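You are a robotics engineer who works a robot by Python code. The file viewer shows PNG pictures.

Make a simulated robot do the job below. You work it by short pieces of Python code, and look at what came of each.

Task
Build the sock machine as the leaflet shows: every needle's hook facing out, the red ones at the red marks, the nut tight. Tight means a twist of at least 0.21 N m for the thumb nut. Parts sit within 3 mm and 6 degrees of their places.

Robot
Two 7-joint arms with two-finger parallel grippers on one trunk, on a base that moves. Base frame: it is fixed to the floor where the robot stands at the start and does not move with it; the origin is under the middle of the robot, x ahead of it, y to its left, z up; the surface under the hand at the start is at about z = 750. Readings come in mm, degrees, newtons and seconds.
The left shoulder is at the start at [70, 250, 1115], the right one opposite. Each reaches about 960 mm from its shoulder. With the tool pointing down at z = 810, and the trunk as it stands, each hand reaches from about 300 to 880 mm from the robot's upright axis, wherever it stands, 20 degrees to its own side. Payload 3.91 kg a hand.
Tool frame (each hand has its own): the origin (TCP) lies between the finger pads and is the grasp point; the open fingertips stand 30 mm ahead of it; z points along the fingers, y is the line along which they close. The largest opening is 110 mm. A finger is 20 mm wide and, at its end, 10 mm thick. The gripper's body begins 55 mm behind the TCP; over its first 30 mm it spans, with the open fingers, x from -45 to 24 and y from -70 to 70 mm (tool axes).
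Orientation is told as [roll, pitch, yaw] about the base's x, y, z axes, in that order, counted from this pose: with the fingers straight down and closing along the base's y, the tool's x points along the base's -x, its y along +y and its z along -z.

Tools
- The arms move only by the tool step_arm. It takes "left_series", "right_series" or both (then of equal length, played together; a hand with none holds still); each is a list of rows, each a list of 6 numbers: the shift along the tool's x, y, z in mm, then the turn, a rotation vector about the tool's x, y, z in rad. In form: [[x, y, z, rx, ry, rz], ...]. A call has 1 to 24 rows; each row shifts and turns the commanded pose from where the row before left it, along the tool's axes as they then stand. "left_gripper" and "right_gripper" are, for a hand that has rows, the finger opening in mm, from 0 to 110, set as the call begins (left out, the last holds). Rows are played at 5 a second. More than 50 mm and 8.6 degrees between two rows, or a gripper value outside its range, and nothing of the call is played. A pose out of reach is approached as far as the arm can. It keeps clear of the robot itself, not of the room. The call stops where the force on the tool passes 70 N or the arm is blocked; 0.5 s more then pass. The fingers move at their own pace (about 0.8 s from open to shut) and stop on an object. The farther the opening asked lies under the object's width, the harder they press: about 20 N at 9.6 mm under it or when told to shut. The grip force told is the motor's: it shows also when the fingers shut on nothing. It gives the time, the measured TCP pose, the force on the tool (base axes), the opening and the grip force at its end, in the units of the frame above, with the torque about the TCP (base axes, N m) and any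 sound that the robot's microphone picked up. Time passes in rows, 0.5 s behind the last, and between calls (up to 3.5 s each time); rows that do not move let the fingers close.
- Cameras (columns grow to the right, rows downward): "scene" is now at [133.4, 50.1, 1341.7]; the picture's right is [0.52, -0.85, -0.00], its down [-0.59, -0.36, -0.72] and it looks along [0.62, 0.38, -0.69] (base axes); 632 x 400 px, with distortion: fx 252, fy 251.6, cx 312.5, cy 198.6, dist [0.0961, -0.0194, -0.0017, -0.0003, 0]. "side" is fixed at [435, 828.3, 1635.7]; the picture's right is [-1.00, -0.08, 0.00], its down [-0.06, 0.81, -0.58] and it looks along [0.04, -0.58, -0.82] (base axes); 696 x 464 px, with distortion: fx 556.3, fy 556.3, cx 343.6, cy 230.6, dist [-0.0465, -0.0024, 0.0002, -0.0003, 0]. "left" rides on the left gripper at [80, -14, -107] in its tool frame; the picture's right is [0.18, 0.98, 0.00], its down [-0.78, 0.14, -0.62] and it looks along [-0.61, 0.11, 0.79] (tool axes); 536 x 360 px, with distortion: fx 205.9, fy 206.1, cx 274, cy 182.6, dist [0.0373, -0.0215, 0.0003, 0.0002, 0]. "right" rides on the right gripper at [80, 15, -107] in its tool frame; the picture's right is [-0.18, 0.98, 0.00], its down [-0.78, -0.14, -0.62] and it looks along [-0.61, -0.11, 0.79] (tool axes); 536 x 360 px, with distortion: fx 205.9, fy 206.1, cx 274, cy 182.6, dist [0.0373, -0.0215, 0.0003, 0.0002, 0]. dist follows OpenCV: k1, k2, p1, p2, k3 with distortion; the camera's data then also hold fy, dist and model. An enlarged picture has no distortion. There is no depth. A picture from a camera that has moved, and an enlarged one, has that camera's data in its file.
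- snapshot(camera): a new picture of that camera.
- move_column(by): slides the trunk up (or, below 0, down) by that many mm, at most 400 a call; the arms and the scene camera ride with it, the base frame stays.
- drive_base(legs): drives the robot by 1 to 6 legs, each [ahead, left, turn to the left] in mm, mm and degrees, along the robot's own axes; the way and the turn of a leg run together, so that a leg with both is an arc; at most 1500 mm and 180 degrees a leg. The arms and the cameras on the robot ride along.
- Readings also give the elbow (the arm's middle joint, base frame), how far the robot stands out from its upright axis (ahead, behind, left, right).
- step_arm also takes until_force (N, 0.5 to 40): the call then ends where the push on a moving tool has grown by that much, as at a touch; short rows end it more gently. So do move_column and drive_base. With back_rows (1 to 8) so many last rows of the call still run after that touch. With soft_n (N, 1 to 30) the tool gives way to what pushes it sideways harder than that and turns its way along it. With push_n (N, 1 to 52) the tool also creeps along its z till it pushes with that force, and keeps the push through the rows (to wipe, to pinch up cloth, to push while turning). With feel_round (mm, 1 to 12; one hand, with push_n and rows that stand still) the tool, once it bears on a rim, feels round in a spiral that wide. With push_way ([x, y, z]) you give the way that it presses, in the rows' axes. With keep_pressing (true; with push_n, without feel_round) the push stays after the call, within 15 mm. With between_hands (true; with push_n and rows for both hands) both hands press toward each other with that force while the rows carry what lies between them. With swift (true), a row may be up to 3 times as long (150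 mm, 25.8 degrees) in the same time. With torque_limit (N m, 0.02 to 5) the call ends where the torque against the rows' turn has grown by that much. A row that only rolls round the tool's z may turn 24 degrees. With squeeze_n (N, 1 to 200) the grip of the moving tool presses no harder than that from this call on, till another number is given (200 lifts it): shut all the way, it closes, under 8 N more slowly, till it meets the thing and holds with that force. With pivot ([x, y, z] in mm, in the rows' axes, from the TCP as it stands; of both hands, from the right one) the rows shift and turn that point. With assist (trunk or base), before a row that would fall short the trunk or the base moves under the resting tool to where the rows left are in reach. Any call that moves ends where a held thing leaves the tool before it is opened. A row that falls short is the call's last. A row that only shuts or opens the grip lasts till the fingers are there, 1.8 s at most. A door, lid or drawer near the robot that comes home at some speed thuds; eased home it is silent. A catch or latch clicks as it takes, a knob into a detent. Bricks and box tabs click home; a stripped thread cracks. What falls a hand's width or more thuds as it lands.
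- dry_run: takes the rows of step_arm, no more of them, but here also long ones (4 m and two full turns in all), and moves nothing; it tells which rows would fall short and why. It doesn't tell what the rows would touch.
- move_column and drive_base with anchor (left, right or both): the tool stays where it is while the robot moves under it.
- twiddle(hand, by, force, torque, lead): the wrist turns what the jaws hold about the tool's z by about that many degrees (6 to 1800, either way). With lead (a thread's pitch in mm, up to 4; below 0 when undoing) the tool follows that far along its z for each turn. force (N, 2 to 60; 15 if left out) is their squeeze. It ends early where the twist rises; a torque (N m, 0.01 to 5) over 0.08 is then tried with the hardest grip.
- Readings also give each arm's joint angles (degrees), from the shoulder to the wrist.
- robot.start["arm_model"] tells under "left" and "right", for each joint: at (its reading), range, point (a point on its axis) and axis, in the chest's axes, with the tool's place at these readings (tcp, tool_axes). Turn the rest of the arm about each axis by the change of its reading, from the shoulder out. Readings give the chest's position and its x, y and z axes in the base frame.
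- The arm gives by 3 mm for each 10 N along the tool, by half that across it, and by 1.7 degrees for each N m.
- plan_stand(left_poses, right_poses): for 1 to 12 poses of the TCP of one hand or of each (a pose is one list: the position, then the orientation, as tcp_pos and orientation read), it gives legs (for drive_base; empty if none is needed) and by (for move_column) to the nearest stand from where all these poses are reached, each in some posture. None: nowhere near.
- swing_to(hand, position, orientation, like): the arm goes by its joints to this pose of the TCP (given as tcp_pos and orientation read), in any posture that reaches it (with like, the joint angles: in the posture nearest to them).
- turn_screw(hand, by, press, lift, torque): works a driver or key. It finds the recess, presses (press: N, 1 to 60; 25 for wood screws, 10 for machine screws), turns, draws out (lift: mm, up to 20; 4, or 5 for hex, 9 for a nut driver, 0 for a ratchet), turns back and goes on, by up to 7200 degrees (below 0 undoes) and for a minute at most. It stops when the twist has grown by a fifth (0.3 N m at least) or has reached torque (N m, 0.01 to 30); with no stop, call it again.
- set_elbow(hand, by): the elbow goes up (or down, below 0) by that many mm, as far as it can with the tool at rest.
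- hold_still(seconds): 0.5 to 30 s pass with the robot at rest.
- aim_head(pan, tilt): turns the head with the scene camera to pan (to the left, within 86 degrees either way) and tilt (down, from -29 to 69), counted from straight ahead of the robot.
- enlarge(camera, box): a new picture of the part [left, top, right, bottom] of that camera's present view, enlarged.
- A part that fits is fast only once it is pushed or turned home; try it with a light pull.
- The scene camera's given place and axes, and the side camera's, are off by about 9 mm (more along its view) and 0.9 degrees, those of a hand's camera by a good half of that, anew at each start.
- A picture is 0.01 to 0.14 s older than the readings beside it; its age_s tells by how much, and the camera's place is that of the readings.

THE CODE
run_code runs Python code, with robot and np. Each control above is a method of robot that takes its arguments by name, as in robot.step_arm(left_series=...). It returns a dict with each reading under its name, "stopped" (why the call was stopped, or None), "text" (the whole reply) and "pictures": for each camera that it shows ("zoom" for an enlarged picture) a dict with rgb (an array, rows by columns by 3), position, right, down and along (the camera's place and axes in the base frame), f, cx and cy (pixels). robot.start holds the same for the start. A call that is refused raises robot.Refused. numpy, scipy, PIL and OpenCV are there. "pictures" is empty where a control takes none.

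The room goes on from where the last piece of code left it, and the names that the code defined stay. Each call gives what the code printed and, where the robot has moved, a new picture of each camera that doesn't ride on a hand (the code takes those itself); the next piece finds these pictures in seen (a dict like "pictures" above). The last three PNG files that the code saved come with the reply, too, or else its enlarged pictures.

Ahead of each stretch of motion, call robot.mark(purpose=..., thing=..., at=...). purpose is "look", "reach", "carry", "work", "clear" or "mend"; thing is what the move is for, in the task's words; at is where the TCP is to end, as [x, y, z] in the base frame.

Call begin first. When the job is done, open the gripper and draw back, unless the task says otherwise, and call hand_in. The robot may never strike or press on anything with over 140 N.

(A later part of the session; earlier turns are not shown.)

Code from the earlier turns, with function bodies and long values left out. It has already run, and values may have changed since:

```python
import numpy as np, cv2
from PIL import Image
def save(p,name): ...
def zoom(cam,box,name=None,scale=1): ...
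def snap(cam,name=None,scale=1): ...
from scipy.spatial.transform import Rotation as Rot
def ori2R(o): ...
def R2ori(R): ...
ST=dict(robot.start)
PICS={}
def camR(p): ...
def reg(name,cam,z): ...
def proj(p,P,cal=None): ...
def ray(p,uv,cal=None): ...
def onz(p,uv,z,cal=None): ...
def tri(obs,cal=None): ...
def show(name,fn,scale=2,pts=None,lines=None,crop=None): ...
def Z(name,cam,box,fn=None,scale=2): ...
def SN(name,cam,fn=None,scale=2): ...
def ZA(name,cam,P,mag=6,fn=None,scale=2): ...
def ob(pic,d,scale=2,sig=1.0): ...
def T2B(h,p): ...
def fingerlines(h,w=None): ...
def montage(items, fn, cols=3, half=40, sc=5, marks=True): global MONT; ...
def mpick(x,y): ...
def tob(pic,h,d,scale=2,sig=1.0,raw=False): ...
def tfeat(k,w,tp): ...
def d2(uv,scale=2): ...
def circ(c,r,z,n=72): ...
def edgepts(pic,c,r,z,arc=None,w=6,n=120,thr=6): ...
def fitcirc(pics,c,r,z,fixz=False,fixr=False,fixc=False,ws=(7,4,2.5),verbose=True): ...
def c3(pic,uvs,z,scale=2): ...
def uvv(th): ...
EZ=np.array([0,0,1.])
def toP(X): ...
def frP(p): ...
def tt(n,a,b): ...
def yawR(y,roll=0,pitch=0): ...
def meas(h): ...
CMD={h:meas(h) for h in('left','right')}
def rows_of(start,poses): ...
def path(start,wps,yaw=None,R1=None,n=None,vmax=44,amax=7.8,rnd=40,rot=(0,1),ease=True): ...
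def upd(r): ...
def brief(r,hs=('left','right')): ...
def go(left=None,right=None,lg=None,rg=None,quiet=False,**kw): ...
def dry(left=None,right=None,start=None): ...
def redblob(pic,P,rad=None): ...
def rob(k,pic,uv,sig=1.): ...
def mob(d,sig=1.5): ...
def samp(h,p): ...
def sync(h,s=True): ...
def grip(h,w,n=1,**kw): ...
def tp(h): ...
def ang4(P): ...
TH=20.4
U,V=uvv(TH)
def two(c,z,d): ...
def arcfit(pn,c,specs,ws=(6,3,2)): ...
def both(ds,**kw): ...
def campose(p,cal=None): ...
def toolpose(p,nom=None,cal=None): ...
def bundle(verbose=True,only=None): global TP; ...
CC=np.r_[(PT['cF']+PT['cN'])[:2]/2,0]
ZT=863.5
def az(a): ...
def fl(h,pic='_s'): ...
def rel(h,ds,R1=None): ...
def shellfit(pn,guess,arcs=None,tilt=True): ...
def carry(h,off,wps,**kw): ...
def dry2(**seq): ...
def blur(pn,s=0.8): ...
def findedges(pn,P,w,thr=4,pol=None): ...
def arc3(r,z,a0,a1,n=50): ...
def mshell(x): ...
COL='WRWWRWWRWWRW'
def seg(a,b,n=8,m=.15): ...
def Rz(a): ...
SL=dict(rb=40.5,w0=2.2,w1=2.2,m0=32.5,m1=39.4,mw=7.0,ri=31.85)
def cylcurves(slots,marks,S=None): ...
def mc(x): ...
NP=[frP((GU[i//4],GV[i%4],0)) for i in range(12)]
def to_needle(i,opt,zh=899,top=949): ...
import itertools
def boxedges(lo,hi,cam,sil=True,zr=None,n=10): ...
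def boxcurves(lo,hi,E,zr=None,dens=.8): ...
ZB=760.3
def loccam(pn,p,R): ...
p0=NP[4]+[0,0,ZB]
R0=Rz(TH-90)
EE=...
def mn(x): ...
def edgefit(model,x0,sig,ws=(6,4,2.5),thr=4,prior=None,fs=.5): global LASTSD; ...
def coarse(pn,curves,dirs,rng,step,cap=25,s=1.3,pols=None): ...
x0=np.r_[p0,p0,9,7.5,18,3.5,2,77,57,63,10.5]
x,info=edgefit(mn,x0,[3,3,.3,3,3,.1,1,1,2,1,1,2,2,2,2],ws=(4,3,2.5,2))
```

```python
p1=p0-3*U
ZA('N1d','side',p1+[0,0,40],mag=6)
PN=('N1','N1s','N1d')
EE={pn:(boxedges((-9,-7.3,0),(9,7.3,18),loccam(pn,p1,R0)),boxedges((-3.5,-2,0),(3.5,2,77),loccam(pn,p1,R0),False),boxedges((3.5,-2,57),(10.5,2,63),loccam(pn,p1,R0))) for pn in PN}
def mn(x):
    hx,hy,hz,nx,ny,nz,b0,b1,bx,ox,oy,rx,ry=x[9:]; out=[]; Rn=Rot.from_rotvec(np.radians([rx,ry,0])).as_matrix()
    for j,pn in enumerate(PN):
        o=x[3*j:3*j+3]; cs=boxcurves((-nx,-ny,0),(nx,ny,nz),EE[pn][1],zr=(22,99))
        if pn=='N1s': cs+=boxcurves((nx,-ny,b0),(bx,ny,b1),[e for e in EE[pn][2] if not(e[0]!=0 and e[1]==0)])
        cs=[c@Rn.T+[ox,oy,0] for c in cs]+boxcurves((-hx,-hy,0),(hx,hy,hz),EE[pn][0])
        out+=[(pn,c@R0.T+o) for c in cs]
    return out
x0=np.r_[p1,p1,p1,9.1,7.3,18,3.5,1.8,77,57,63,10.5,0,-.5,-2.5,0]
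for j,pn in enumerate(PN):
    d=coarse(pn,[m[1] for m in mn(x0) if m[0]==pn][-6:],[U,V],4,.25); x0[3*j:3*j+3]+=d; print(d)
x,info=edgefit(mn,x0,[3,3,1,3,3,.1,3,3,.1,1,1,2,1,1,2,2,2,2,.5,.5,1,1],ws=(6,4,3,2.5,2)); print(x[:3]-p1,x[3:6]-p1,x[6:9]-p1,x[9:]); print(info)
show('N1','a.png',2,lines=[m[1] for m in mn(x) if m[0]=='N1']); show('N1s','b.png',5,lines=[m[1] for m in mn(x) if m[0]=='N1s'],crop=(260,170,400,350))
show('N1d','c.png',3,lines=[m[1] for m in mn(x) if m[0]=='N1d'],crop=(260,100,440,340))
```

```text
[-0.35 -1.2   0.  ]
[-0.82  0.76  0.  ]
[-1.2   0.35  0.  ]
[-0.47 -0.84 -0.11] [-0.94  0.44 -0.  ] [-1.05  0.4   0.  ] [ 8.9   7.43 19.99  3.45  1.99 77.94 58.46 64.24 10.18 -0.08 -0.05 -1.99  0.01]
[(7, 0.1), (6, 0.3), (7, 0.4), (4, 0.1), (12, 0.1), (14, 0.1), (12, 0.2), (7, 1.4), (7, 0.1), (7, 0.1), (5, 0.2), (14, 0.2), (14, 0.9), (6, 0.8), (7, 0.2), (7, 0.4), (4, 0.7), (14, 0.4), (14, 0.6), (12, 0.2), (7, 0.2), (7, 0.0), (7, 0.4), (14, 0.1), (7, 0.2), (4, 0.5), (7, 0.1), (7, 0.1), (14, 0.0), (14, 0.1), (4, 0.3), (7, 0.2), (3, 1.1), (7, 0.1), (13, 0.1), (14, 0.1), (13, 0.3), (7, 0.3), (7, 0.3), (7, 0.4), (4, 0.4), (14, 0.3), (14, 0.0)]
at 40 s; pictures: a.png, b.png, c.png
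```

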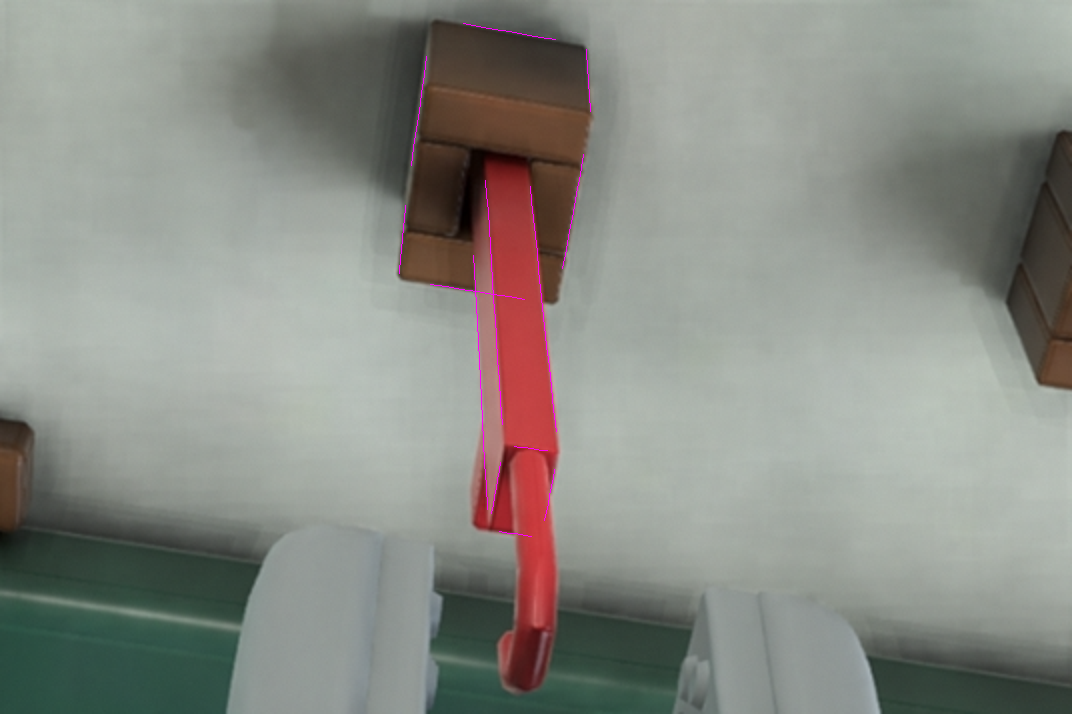

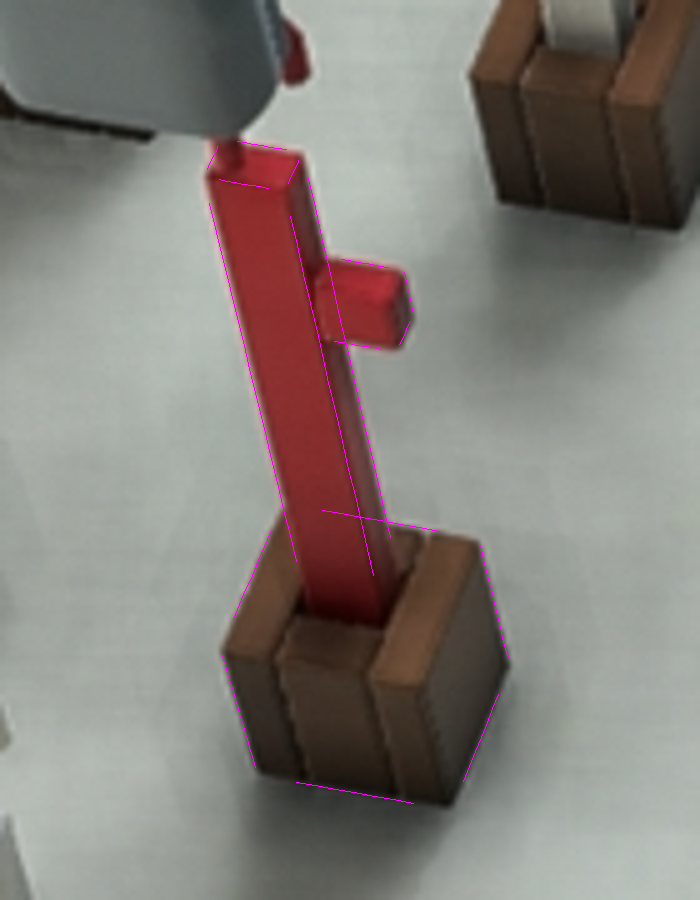

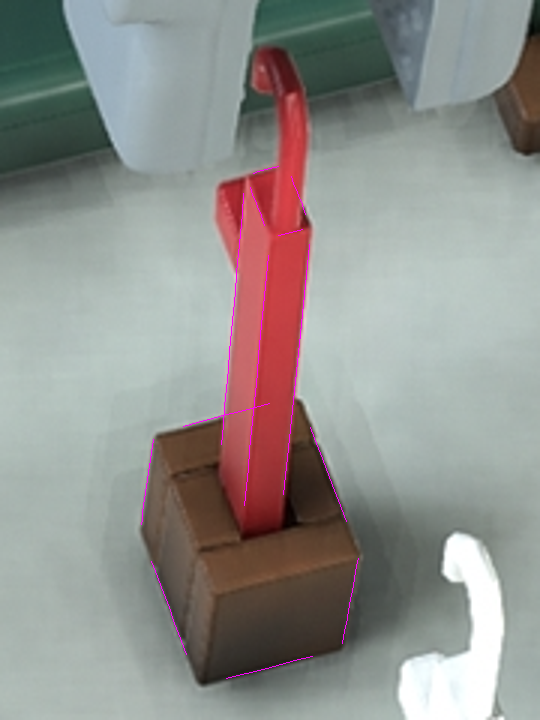

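```python
NP=[p-3*U+np.array([-.5,0,0]) for p in NP]; HD=(8.9,7.43,20)
def find_holder(i,fn=None):
    p0=NP[i]+[0,0,ZB]; R0=Rz(TH-90); ZA('H','left',p0+[0,0,25],mag=6)
    lo,hi=(-HD[0],-HD[1],0),HD; E=boxedges(lo,hi,loccam('H',p0,R0)); cs=[c@R0.T for c in boxcurves(lo,hi,E)]
    d=coarse('H',[c+p0 for c in cs],[U,V],6,.25)
    m=lambda x:[('H',c+x) for c in cs]
    x,info=edgefit(m,p0+d,[3,3,.4],ws=(4,2.5,2))
    if fn: show('H',fn,1.5,lines=[c+x for c in cs])
    return x,info
def pick(i,opt,fn=None):
    x,info=find_holder(i,fn); t,Rt=sync('left'); g=x+0.5*U+[0,0,91]; R1=yawR(TH-90 if opt=='A' else TH+90)
    print('holder',x-NP[i],'tool->grip',g-t,info)
    assert np.linalg.norm((g-t)[:2])<7 and sum(n>3 and e<.8 for n,e in info)>=4
    go(left=[(np.r_[g[:2],g[2]+f*(t[2]-g[2])],R1) for f in(.8,.4,.1,0)],quiet=True)
    x,info=find_holder(i); t,Rt=sync('left'); print('holder in tool',Rt.T@(x-t),R2ori(Rt))
    r=grip('left',0,quiet=True); print('w',r['left_gripper_width'],r['left_grasp_force'],r['left_mean force'],r['left_wrist_torque'])
    return Rt.T@(x-t)
hin=pick(4,'A','a.png')
ZA('N2','left',NP[4]+[0,0,800],mag=6,fn='b.png'); ZA('N2s','scene',NP[4]+[0,0,810],mag=6,fn='c.png')
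```

```text
holder [ -0.05  -0.78 760.43] tool->grip [ -3.03  -1.46 -45.86] [(7, 1.2), (7, 0.3), (7, 0.0), (5, 0.1), (14, 0.1), (14, 0.7)]
holder in tool [-1.   -0.69 92.51] [ -0.18   0.13 -69.55]
w 3.4 20.0 [0.19, -0.13, -0.08] [-0.01, 0.0, 0.02]
at 42 s; pictures: scene, side, a.png, b.png, c.png
```

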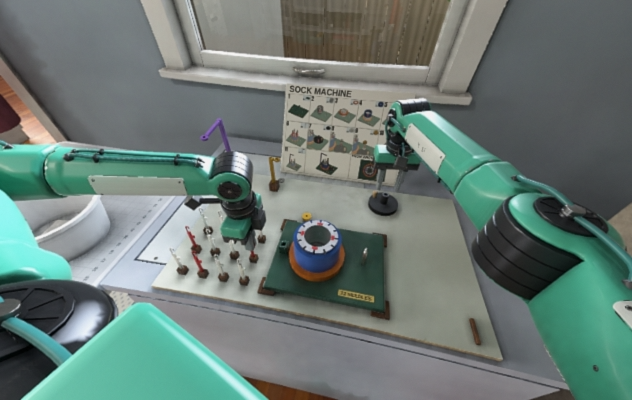

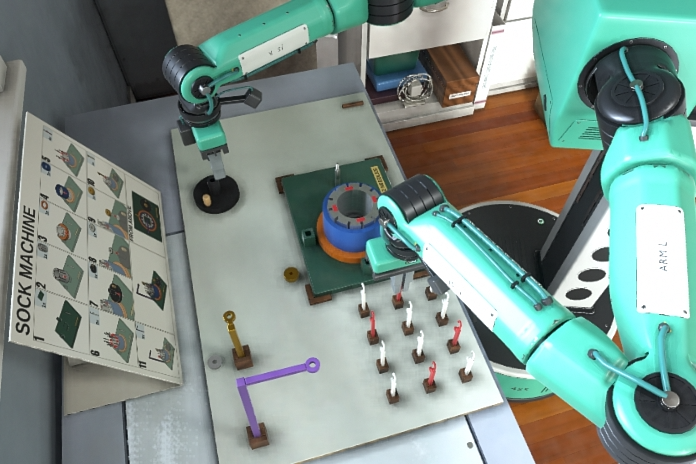

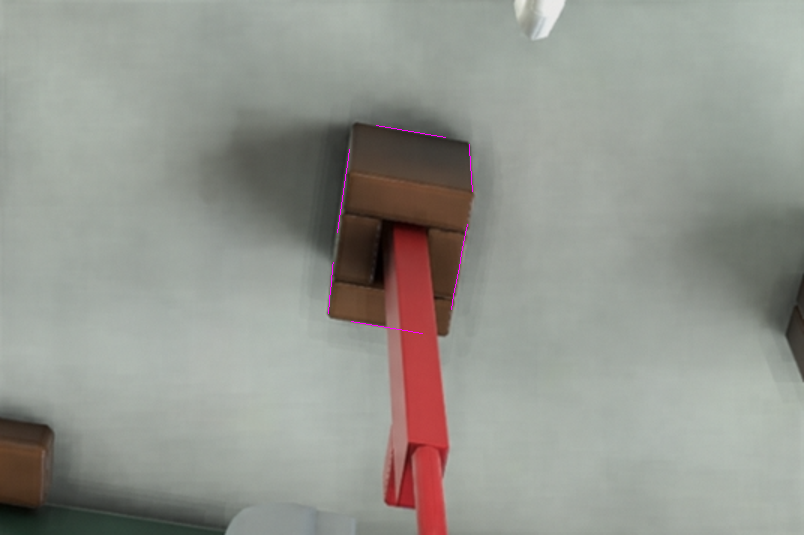

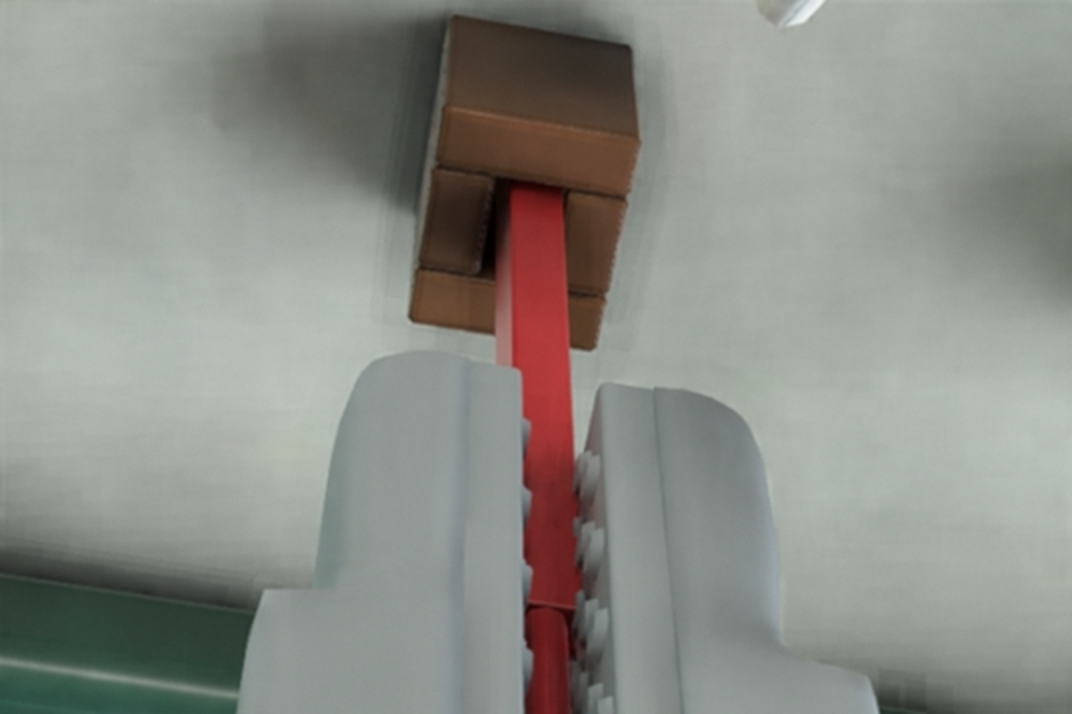

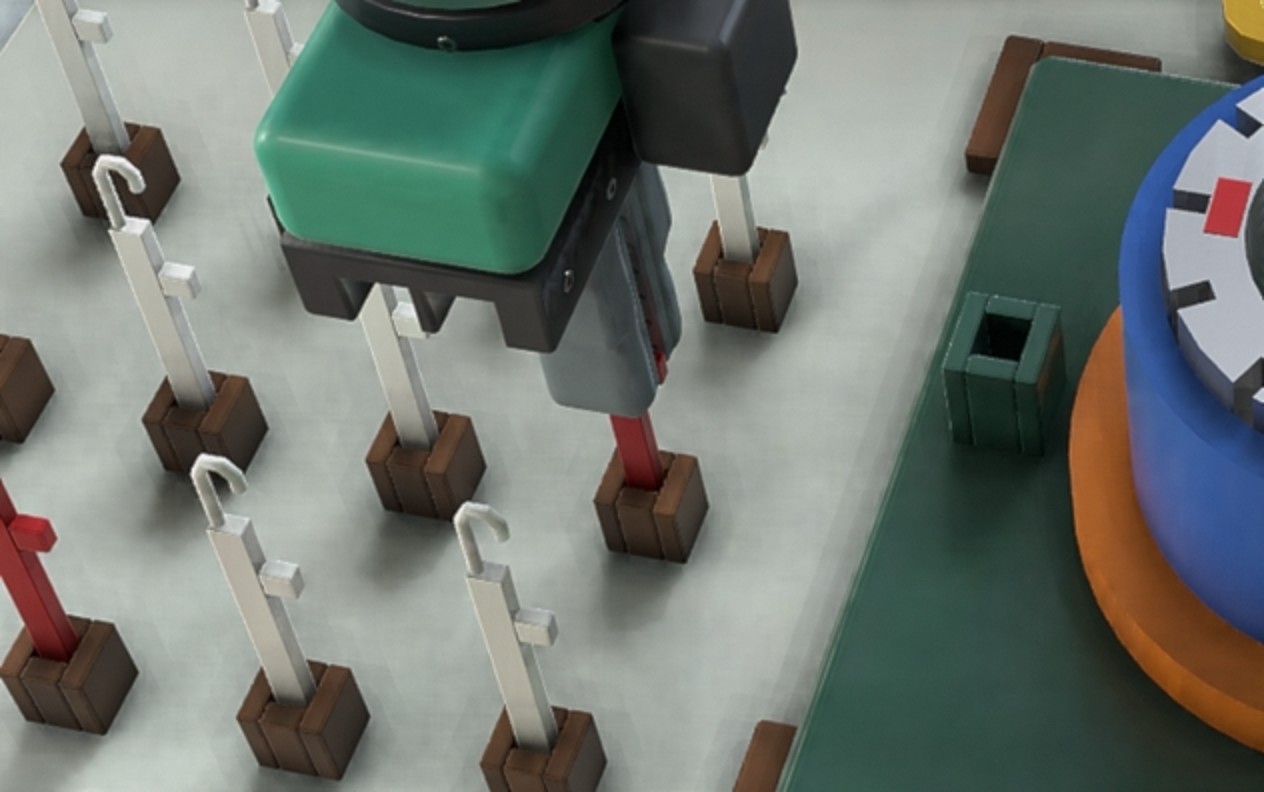

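```python
RS=44.3
def to_slot(alpha,opt,dy,off,top=918,zh=9):
    t,Rt=sync('left'); off=np.array(off,float); b=t+Rt@off; g=CC+RS*az(alpha)+[0,0,ZT+zh]; y1=alpha if opt=='A' else alpha+180
    dy=dy+((y1-R2ori(Rt)[2]-dy+180)%360-180)
    first=[(t+[0,0,z],Rt) for z in(8,24)]
    save=CMD['left']; CMD['left']=first[-1]
    L1=top-b[2]-24; L2=np.linalg.norm((g-b)[:2]); L=L1+L2+top-g[2]
    pl=carry('left',off,[np.r_[b[:2],top],np.r_[g[:2],top],g],R1=yawR(y1),yaw=dy,rnd=[40,min(18,top-g[2]-4)],rot=(.04,(L1+L2*.9)/L),amax=8.2)
    CMD['left']=save
    return first+pl
NOFF=np.array([hin[0],0,hin[2]]); AL=TH-90
pl=to_slot(AL,'A',0,NOFF,top=892); print(len(pl),dry2(left=pl))
robot.mark(purpose='carry',thing='red needle',at=[float(pl[-1][0][0]),float(pl[-1][0][1]),901])
go(left=pl); print(tp('left'),pl[-1][0])
def looks(alpha):
    g=CC+RS*az(alpha)+[0,0,ZT]
    ZA('Ia','left',g+[0,0,22],mag=6); ZA('Ib','left',g-22*az(alpha),mag=3); ZA('Is','scene',g+[0,0,10]-10*az(alpha),mag=6)
looks(AL); show('Ia','a.png',2); show('Ib','b.png',2); show('Is','c.png',2)
```

```text
11 every row is in reach
t 44.5
 l p [477.4, 190.6, 963.3] o [0.0, -0.1, -69.5] F [0.3, -0.3, 1.2] T [-0.03, 0.01, 0.01] w 3.4 g 20.2 cmd-err [ 0.03 -0.43 -1.71] j [84, 48, -76, 122, 92, -100, 5] elb [355, 534, 1091]
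 left joints allow a turn about the tool's z of: [170.0, -160.0]
(array([476.58, 190.74, 963.67]), array([ -0.08,  -0.07, -69.39])) [477.37 191.03 965.01]
at 45 s; pictures: scene, side, a.png, b.png, c.png
```

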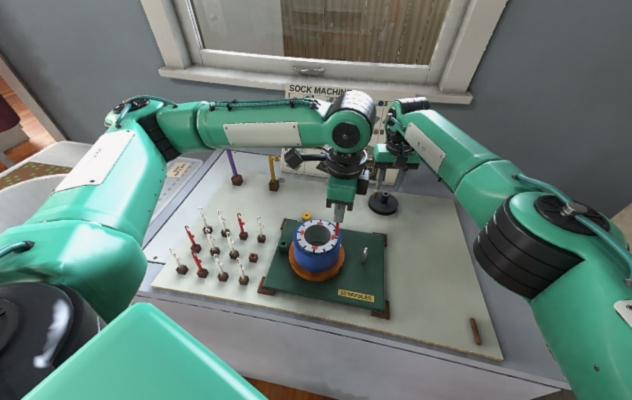

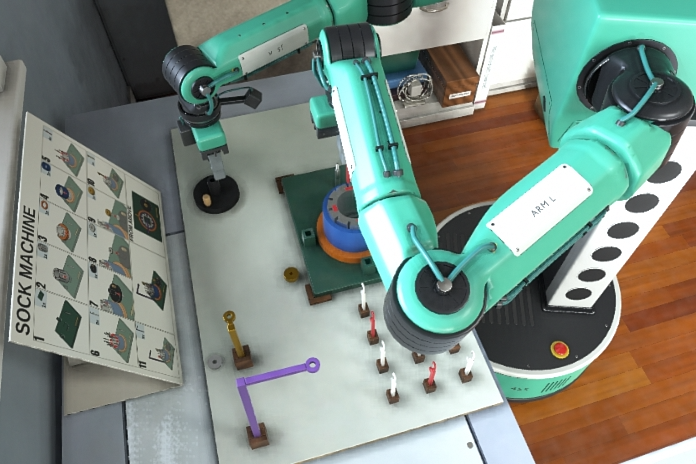

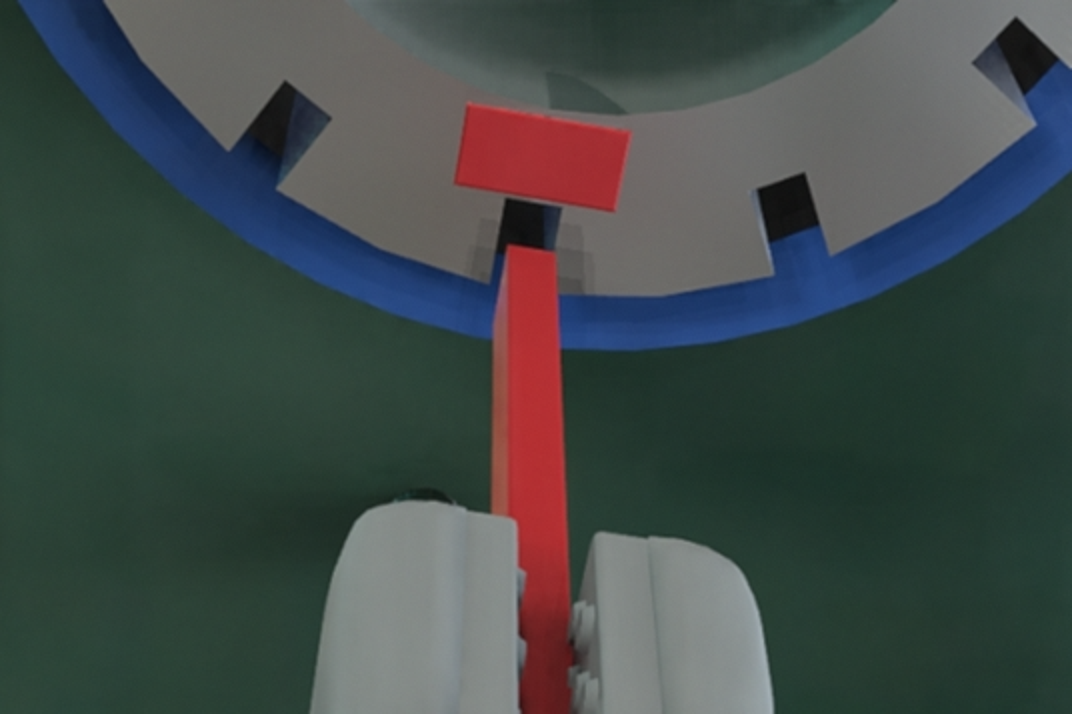

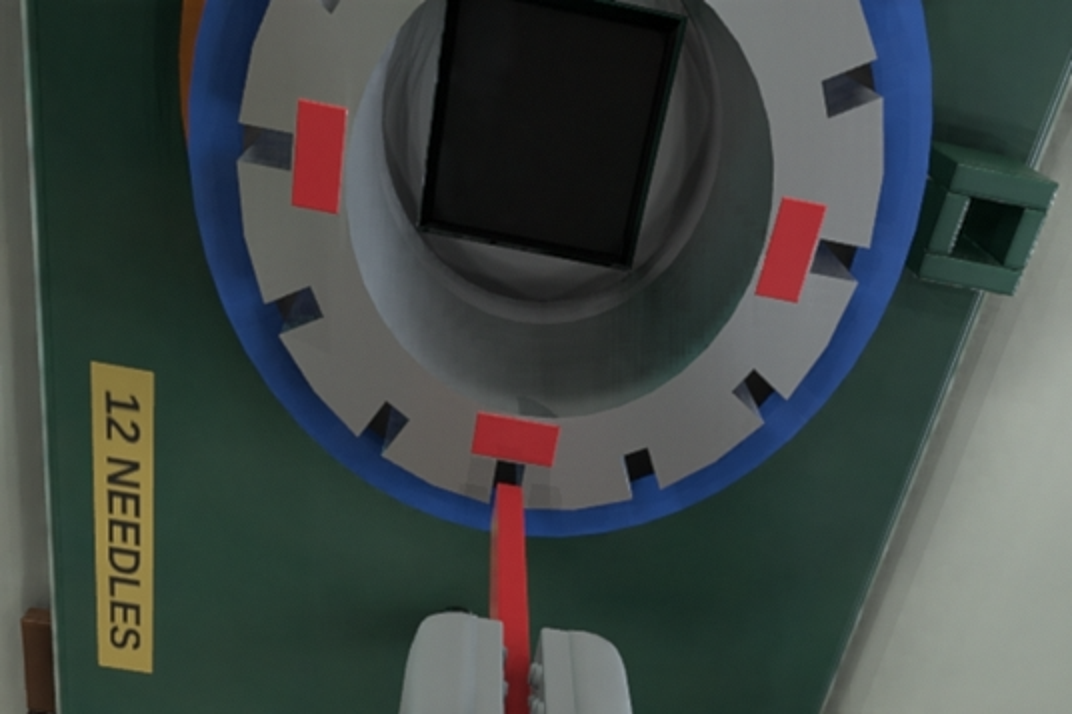

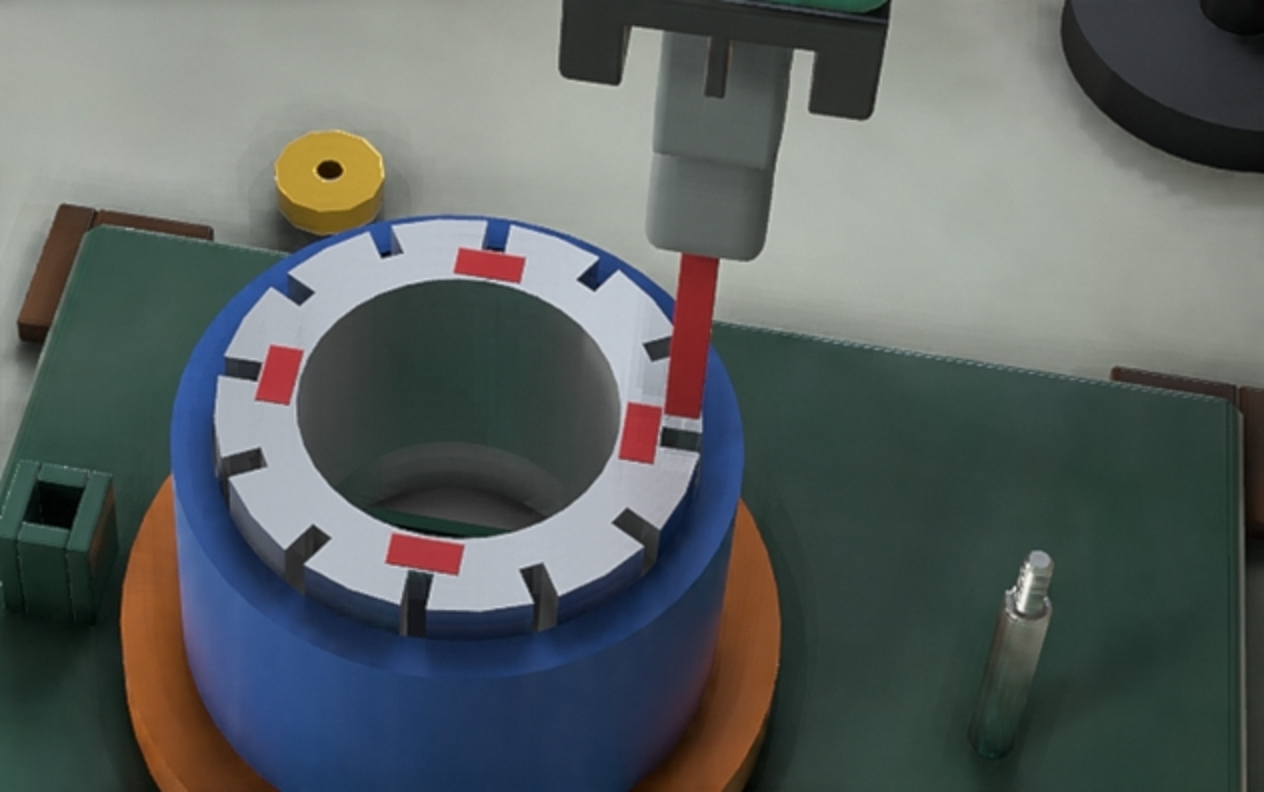

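```python
FILLED=[]; CT0=CC+[0,0,ZT]; CYAW=20.35
def kof(alpha): return int(round((alpha-TH)/30))%12
def lock(pns,k,sig,dbg=None):
    """offset (dx,dy,dz,dyaw) at which these pictures see the cylinder's top"""
    slots=[j for j in range(12) if j not in FILLED and j!=k]
    cs=cylcurves(slots,[0,3,6,9])+[arc3(SL['ri'],0,a,a+28,8) for a in range(0,360,30)]
    if k is not None and k not in FILLED: cs.append(seg((40,-2.45,0),(40,2.45,0),4,.25)@Rz(30*k).T)
    m=lambda x:[(pn,c@Rz(CYAW+x[3]).T+CT0+x[:3]) for pn in pns for c in cs]
    d=coarse(pns[-1],[q[1] for q in m(np.zeros(4)) if q[0]==pns[-1]],[U,V],4,.4)
    x,info=edgefit(m,np.r_[d,0],sig,ws=(5,3.5,2.5,2),prior=np.zeros(4),thr=5)
    e=[i[1] for i in info if i[0]>2]
    return x,m(x),(len(e),round(float(np.median(e)),2))
def align(alpha,opt,off,fn=None,scene=True):
    k=kof(alpha); looks(alpha); t,Rt=sync('left')
    xh,mh,qh=lock(['Ia','Ib'],k,[3,3,1.5,.5]); xs,ms,qs=lock(['Is'],k,[2,2,.3,.2])
    H=lambda P:(P-CT0)@Rz(xh[3]).T+CT0+xh[:3]; S=lambda P:(P-CT0)@Rz(xs[3]).T+CT0+xs[:3]
    tt=(t-CT0-xh[:3])@Rz(xh[3])+CT0; Rtt=Rz(-xh[3])@Rt            # tool in the cylinder's frame
    Rn0=Rtt@(np.diag([-1.,1,-1]) if opt=='A' else np.diag([1.,-1,-1])); tip0=tt+Rtt@off
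    lo,hi=(-3.48,-2,0),(3.48,2,78); CS={}
    for pn,zr in(('Ia',(0,33)),('Is',(0,42))):
        CS[pn]=boxcurves(lo,hi,boxedges(lo,hi,loccam(pn,tip0,Rn0),True),zr=zr)
    def pose(x): return tip0+Rn0@x[:3],Rn0@Rot.from_rotvec(np.radians([x[3],x[4],0])).as_matrix()
    def m(x):
        p,R=pose(x); return [('Ia',H(c@R.T+p)) for c in CS['Ia']]+([('Is',S(c@R.T+p)) for c in CS['Is']] if scene else [])
    d=coarse('Ia',[q[1] for q in m(np.zeros(5)) if q[0]=='Ia'],[Rn0[:,0],Rn0[:,1]],[3,1.5],.15,s=1.)
    x,info=edgefit(m,np.r_[Rn0.T@d,0,0],[1.5,.8,.8,.8,1.2],ws=(4,3,2.5,2),prior=np.zeros(5),thr=3.5); sd=LASTSD
    p,R=pose(x); Ra=Rz(CYAW+30*k); loc=Ra.T@(p-CT0); ax=Ra.T@R[:,2]; yawe=np.degrees(np.arctan2((Ra.T@R[:,0])[1],(Ra.T@R[:,0])[0]))
    out=dict(r=loc[0],t=loc[1],h=loc[2],lean_r=np.degrees(ax[0]),lean_t=np.degrees(ax[1]),yaw=yawe,off=Rtt.T@(p-tt),Ra=Ra,axis=R[:,2],xh=xh,info=info)
    print('lock',xh,qh,xs,qs); print(' needle r %.2f t %.2f h %.2f lean_r %.2f lean_t %.2f yaw %.2f'%tuple(out[q] for q in('r','t','h','lean_r','lean_t','yaw')),'in tool',out['off'],'sd',sd,info)
    if fn:
        show('Ia','_1.png',1.4,lines=[q[1] for q in m(x)+mh if q[0]=='Ia']); c=proj('Is',S(p)).astype(int)
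        show('Is','_2.png',3.1,lines=[q[1] for q in m(x)+ms if q[0]=='Is'],crop=(c[0]-70,c[1]-105,c[0]+70,c[1]+55))
        a,b=Image.open('_1.png'),Image.open('_2.png'); M=Image.new('RGB',(a.width+b.width,max(a.height,b.height))); M.paste(a,(0,0)); M.paste(b,(a.width,0)); M.save(fn)
        import os; os.remove('_1.png'); os.remove('_2.png')
    return out
A_=align(AL,'A',NOFF,'a.png'); B_=align(AL,'A',NOFF,scene=False)
```

```text
lock [-0.65 -0.82 -0.52  0.1 ] (58, 0.1) [-0.21 -0.06 -0.13  0.05] (62, 0.2)
 needle r 43.60 t -0.17 h 9.73 lean_r -0.39 lean_t 0.24 yaw 0.16 in tool [-0.74 -0.07 90.97] sd [0.09 0.05 0.2  0.16 0.27] [(7, 0.1), (7, 0.1), (14, 0.2), (14, 0.2), (7, 0.1), (7, 0.4), (13, 0.3), (14, 0.1)]
lock [-0.65 -0.82 -0.53  0.1 ] (58, 0.1) [-0.21 -0.06 -0.13  0.05] (62, 0.2)
 needle r 44.10 t -0.09 h 8.50 lean_r -0.59 lean_t 0.24 yaw 0.16 in tool [-1.24  0.01 92.2 ] sd [0.3  0.07 0.75 0.26 1.09] [(7, 0.1), (7, 0.1), (14, 0.4), (14, 0.2)]
at 45 s; pictures: a.png
```

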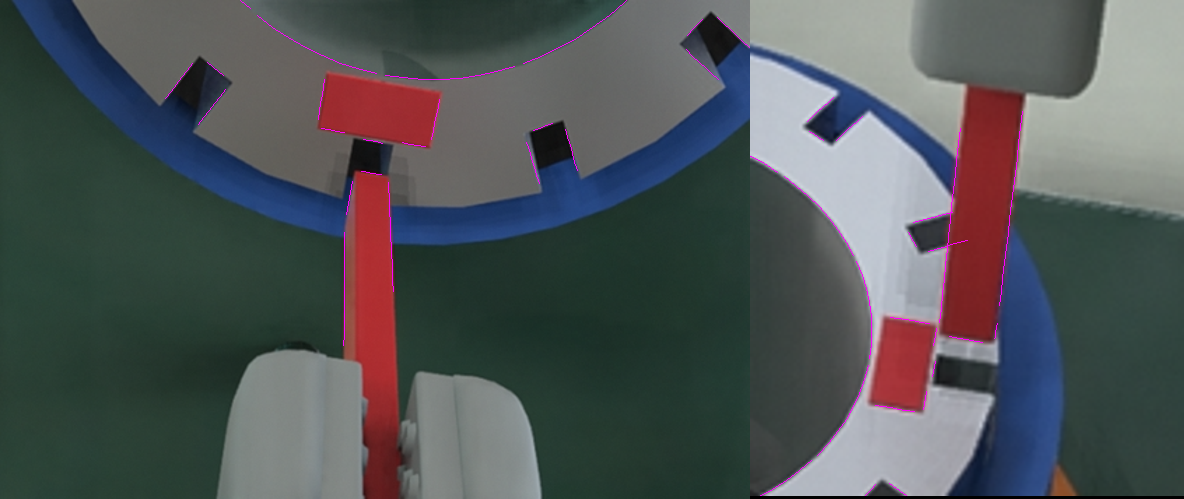

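```python
RT=44.25
def corr(A,hs,gain=1.0,level=True,reach=1):
    """poses that bring the tip to the slot's middle at the heights hs"""
    t,Rt=CMD['left']; off=A['off']; b=t+Rt@off; d=gain*(A['Ra']@np.array([RT-A['r'],-A['t'],0])); R1=Rt
    if level:
        w=np.cross(A['axis'],EZ)-np.radians(A['yaw'])*EZ
        if np.degrees(np.linalg.norm(w))>.7: R1=Rot.from_rotvec(w).as_matrix()@Rt
    return [(b+d*min(1,(j+1)/reach)+[0,0,h-A['h']]-R1@off,R1) for j,h in enumerate(hs)]
go(left=corr(A_,[6,3]),quiet=True)
A_=align(AL,'A',A_['off'],'a.png')
```

```text
lock [-0.97 -0.71 -2.08  0.01] (57, 0.2) [-0.34 -0.13 -0.13  0.04] (62, 0.2)
 needle r 45.11 t 0.76 h 4.28 lean_r -0.27 lean_t 0.12 yaw 0.17 in tool [-0.73 -0.05 90.8 ] sd [0.09 0.05 0.21 0.16 0.26] [(7, 0.1), (7, 0.1), (14, 0.2), (14, 0.2), (7, 0.1), (7, 0.2), (14, 0.3), (14, 0.1)]
at 45 s; pictures: scene, side, a.png
```

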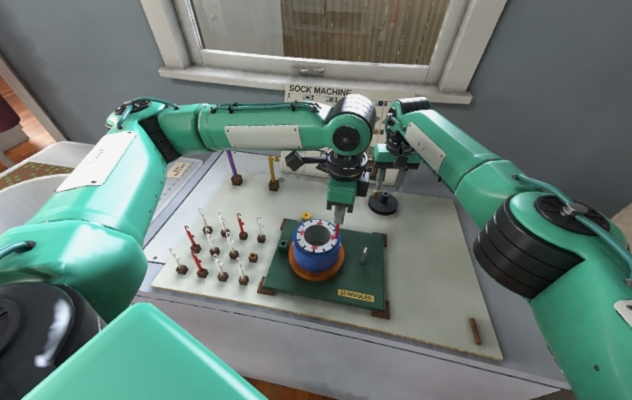

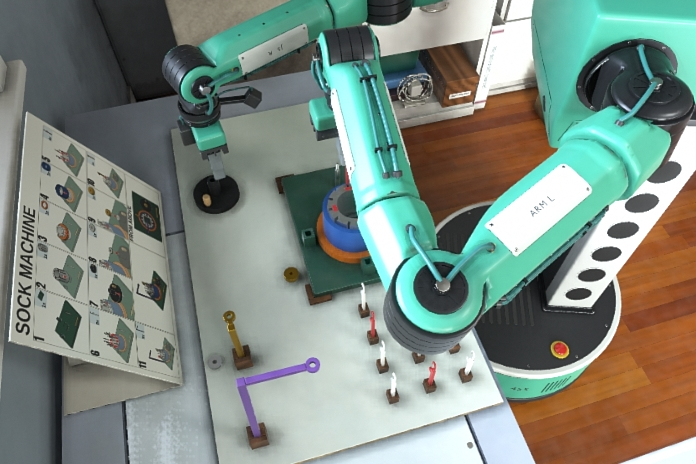

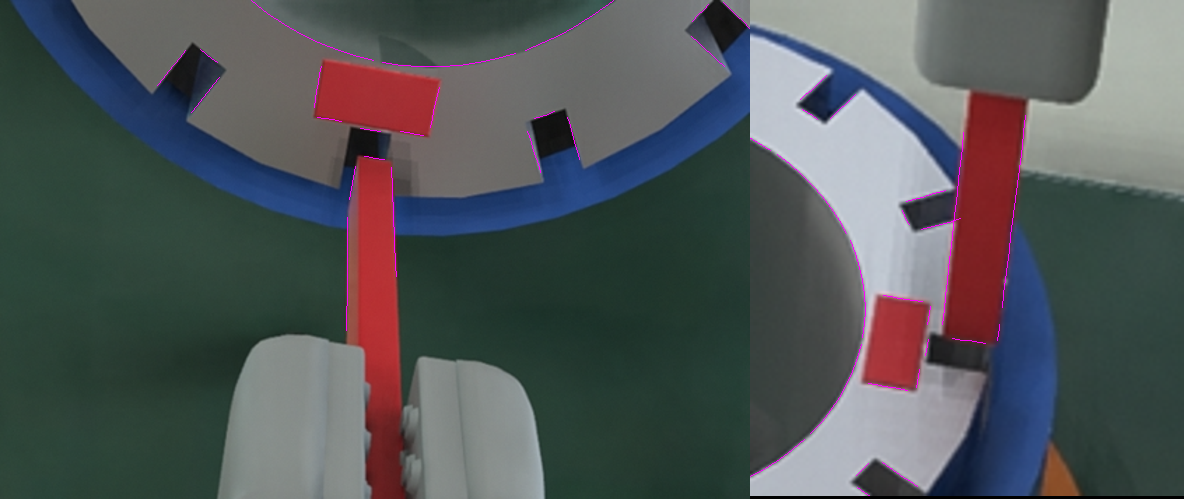

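```python
go(left=corr(A_,[2.2],gain=.85),quiet=True)
A_=align(AL,'A',A_['off'],'a.png'); print(ST['chest position'],ST['left_joint angles'])
```

```text
lock [-0.26 -1.3   0.28  0.06] (58, 0.2) [-0.26 -0.05 -0.13  0.04] (62, 0.2)
 needle r 44.63 t 0.34 h 1.98 lean_r -0.48 lean_t 0.04 yaw 0.16 in tool [-0.71 -0.04 90.73] sd [0.09 0.05 0.22 0.16 0.27] [(7, 0.0), (7, 0.2), (14, 0.2), (14, 0.2), (7, 0.3), (7, 0.3), (13, 0.3), (14, 0.1)]
[5.8, 3.1, 1112.7] [83.2, 47.6, -76.1, 122.0, 90.5, -99.9, 4.4]
at 46 s; pictures: scene, side, a.png
```

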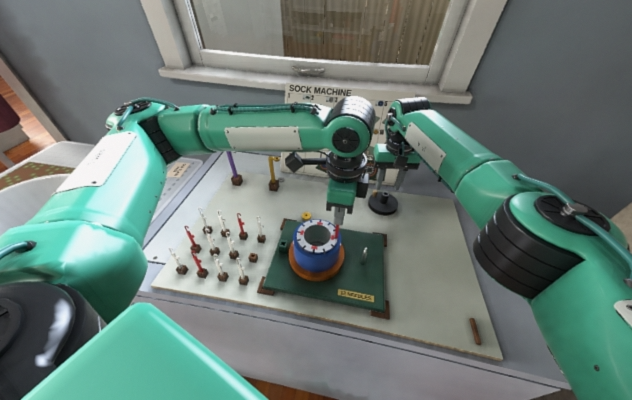

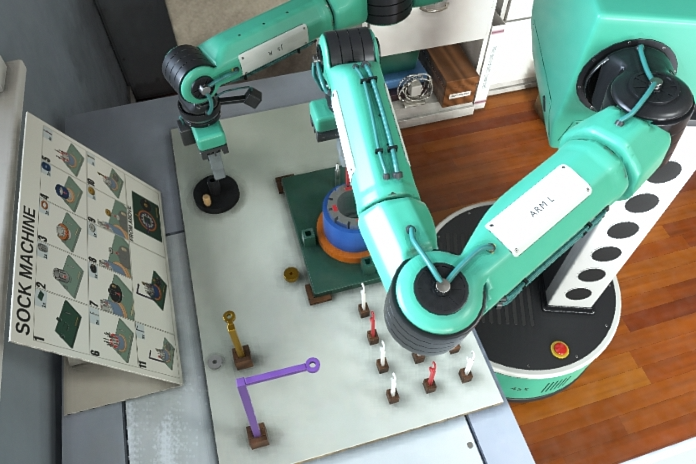

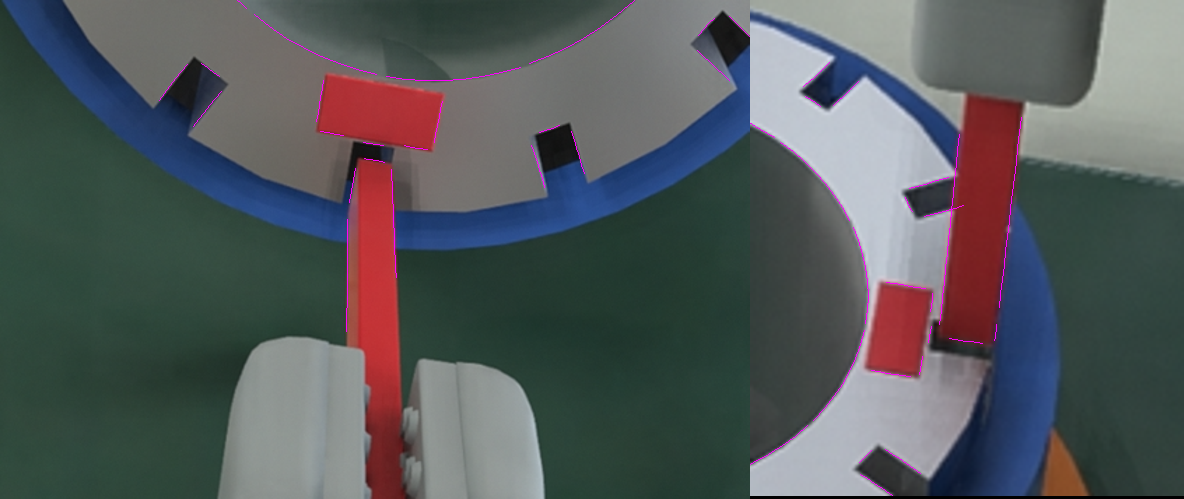

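```python
r=go(left=corr(A_,[1.2,-1.5,-6,-12,-30,-50,-54,-56.5],gain=1.0),until_force=4)
print(tp('left'))
ZA('Is2','scene',CC+RS*az(AL)+[0,0,ZT],mag=6,fn='a.png')
```

```text
t 49.3 STOP stopped in row 8 (left hand): the force on the tool changed by as much as was asked; the commanded pose now lies on the row's line, as far along as the tool got
 l p [477.7, 190.8, 899.2] o [0.0, -0.1, -69.6] F [0.2, -0.7, 0.5] T [0.02, -0.02, 0.0] w 3.4 g 20.3 cmd-err [0.55 1.32 1.19] j [78, 48, -79, 122, 84, -96, 4] elb [347, 533, 1058]
 left joints allow a turn about the tool's z of: [170.0, -170.0]
 stopped in row 8 (left hand): the force on the tool changed by as much as was asked; the commanded pose now lies on the row's line, as far along as the tool got
(array([476.27, 190.23, 901.21]), array([ -0.01,  -0.02, -69.46]))
at 49 s; pictures: scene, side, a.png
```

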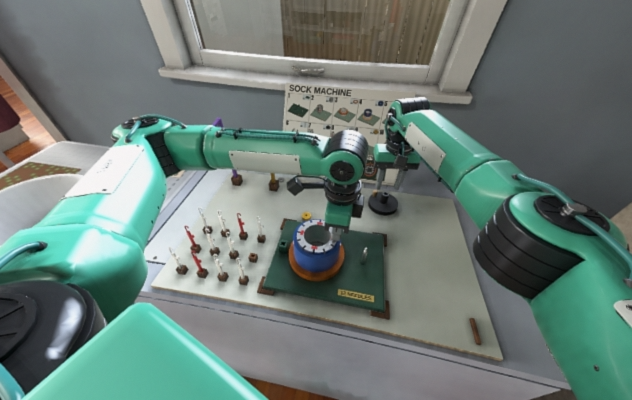

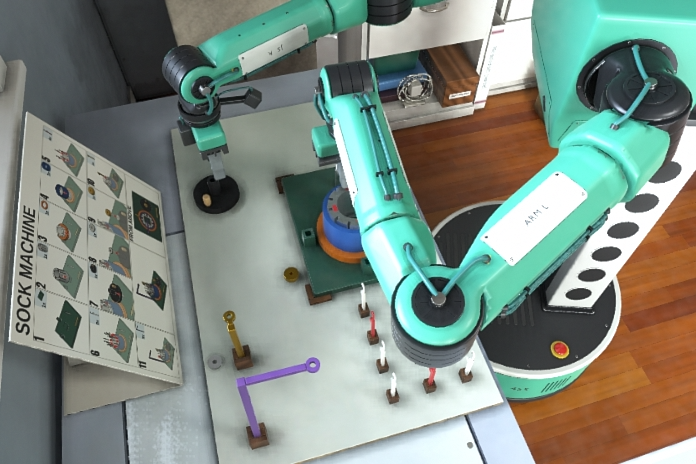

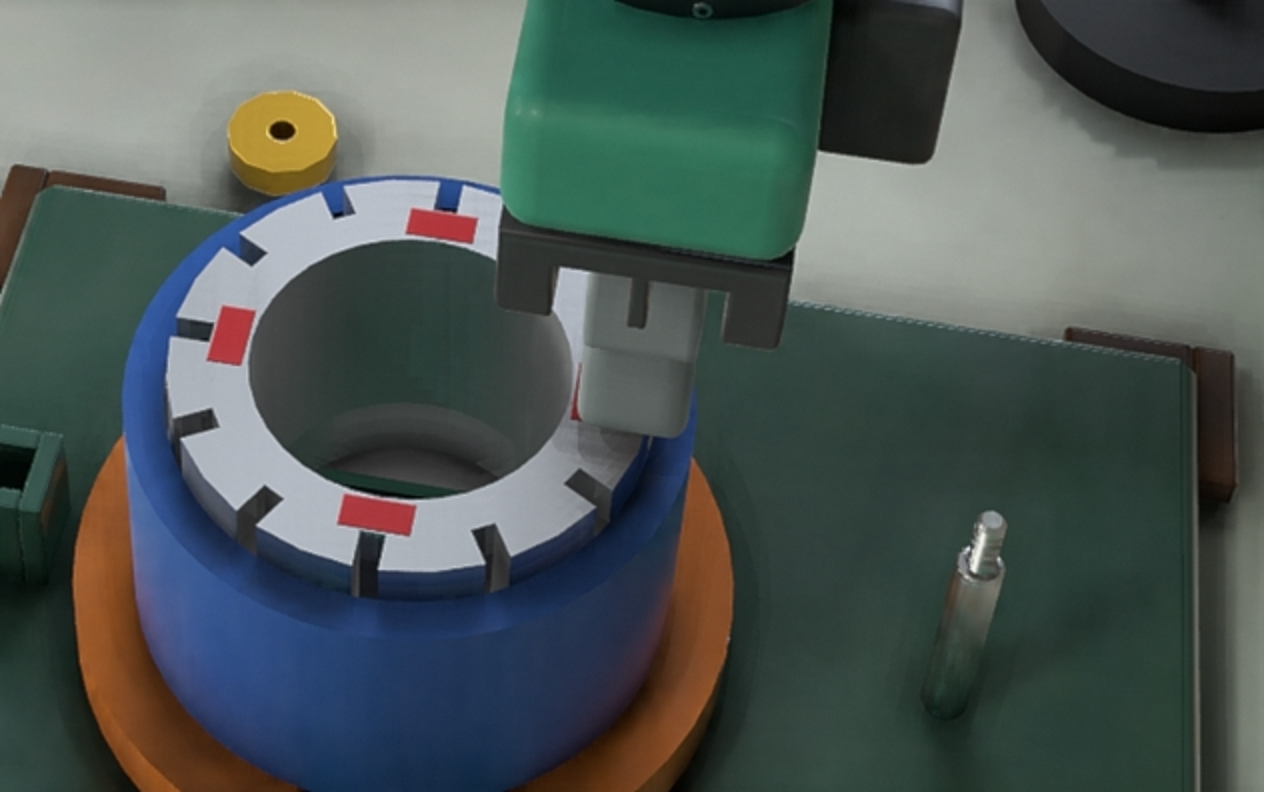

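```python
def to_needle(i,opt,zh=900,top=964):
    t,Rt=sync('left'); g=NP[i]+0.8*U+[0,0,zh]; y0=R2ori(Rt)[2]; y1=TH-90 if opt=='A' else TH+90
    if y0>120: y0-=360
    L1=top-t[2]; L2=np.linalg.norm((g-t)[:2]); L=L1+L2+top-zh
    return [CMD['left']]+path(CMD['left'],[np.r_[t[:2],top],np.r_[g[:2],top],g],R1=yawR(y1),yaw=y1-y0,rnd=[22,45],rot=((L1-8)/L,(L-22)/L),amax=8.2)
def pick(i,opt,fn=None):
    x,info=find_holder(i,fn); t,Rt=sync('left'); g=x+0.5*U+[0,0,91.3]; R1=yawR(TH-90 if opt=='A' else TH+90)
    print('holder',x-NP[i],'tool->grip',g-t,info)
    assert np.linalg.norm((g-t)[:2])<5 and sum(n>3 and e<.8 for n,e in info)>=4
    r=go(left=[(np.r_[g[:2],g[2]+f*(t[2]-g[2])],R1) for f in(.85,.45,.12,0)],lg=15,quiet=True); assert not r['stopped']
    x,info=find_holder(i); t,Rt=sync('left'); hin=Rt.T@(x-t); print('holder in tool',hin,R2ori(Rt))
    assert abs(hin[0])<3 and abs(hin[1])<2.5
    r=grip('left',0,quiet=True); print('w',r['left_gripper_width'],r['left_grasp_force'],r['left_mean force'],r['left_wrist_torque'])
    assert 2.5<r['left_gripper_width']<4.6
    return hin
def name(i): return 'red needle' if COL[i]=='R' else 'white needle'
def fetch(i,opt):
    pl=to_needle(i,opt); d=dry2(left=pl); print(len(pl),d); assert d=='every row is in reach'
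    robot.mark(purpose='reach',thing=name(i),at=[float(NP[i][0]),float(NP[i][1]),851])
    r=go(left=pl,lg=10); assert not r['stopped']
    return pick(i,opt)
def bring(i,alpha,opt,dy,hin,top=920,zh=8):
    off=np.array([hin[0],0,hin[2]-.8]); pl=to_slot(alpha,opt,dy,off,top=top,zh=zh); pl.append(pl[-1]); d=dry2(left=pl); print(len(pl),d); assert d=='every row is in reach'
    robot.mark(purpose='carry',thing=name(i),at=[float(pl[-1][0][0]),float(pl[-1][0][1]),900])
    r=go(left=pl); assert not r['stopped']
    return align(alpha,opt,off,'a.png')
FILLED.append(kof(AL))
hin=fetch(1,'A'); AL=TH-180
A_=bring(1,AL,'A',-90,hin,top=895)
```

```text
11 every row is in reach
t 52.3
 l p [417.8, 438.3, 898.7] o [-0.1, -0.1, -69.6] F [-1.1, -0.2, -0.3] T [0.01, -0.04, 0.0] w 10.5 g 0.0 cmd-err [ 1.02  0.22 -1.3 ] j [70, 87, -73, 125, 87, -88, -31] elb [110, 647, 1102]
 left joints allow a turn about the tool's z of: [140.0, -200.0]
holder [ -0.51  -0.4  760.41] tool->grip [ -1.31  -0.72 -48.33] [(6, 1.4), (7, 0.1), (7, 0.1), (5, 0.4), (14, 0.1), (14, 1.1)]
holder in tool [-0.23 -0.05 90.39] [ -0.01   0.29 -69.54]
w 3.4 20.0 [-0.25, 0.28, 0.56] [-0.01, -0.06, -0.02]
17 every row is in reach
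t 57.7
 l p [420.4, 215.5, 962.2] o [0.2, 0.1, -159.9] F [-0.8, 0.3, -0.1] T [-0.01, 0.0, 0.03] w 3.4 g 21.0 cmd-err [-0.57 -0.75  1.11] j [82, 54, -72, 132, 93, -101, -82] elb [318, 565, 1079]
 left joints allow a turn about the tool's z of: [90.0, -250.0]
lock [-2.18 -0.25 -0.69 -0.03] (56, 0.2) [-0.25 -0.14 -0.11  0.03] (50, 0.2)
 needle r 43.66 t 1.08 h 8.76 lean_r -0.31 lean_t -0.16 yaw -0.30 in tool [-0.58  0.11 89.57] sd [0.08 0.04 0.16 0.24 1.08] [(7, 0.0), (7, 0.1), (14, 0.3), (14, 0.1), (7, 0.4), (7, 0.1), (13, 0.1), (14, 0.9)]
at 58 s; pictures: scene, side, a.png
```

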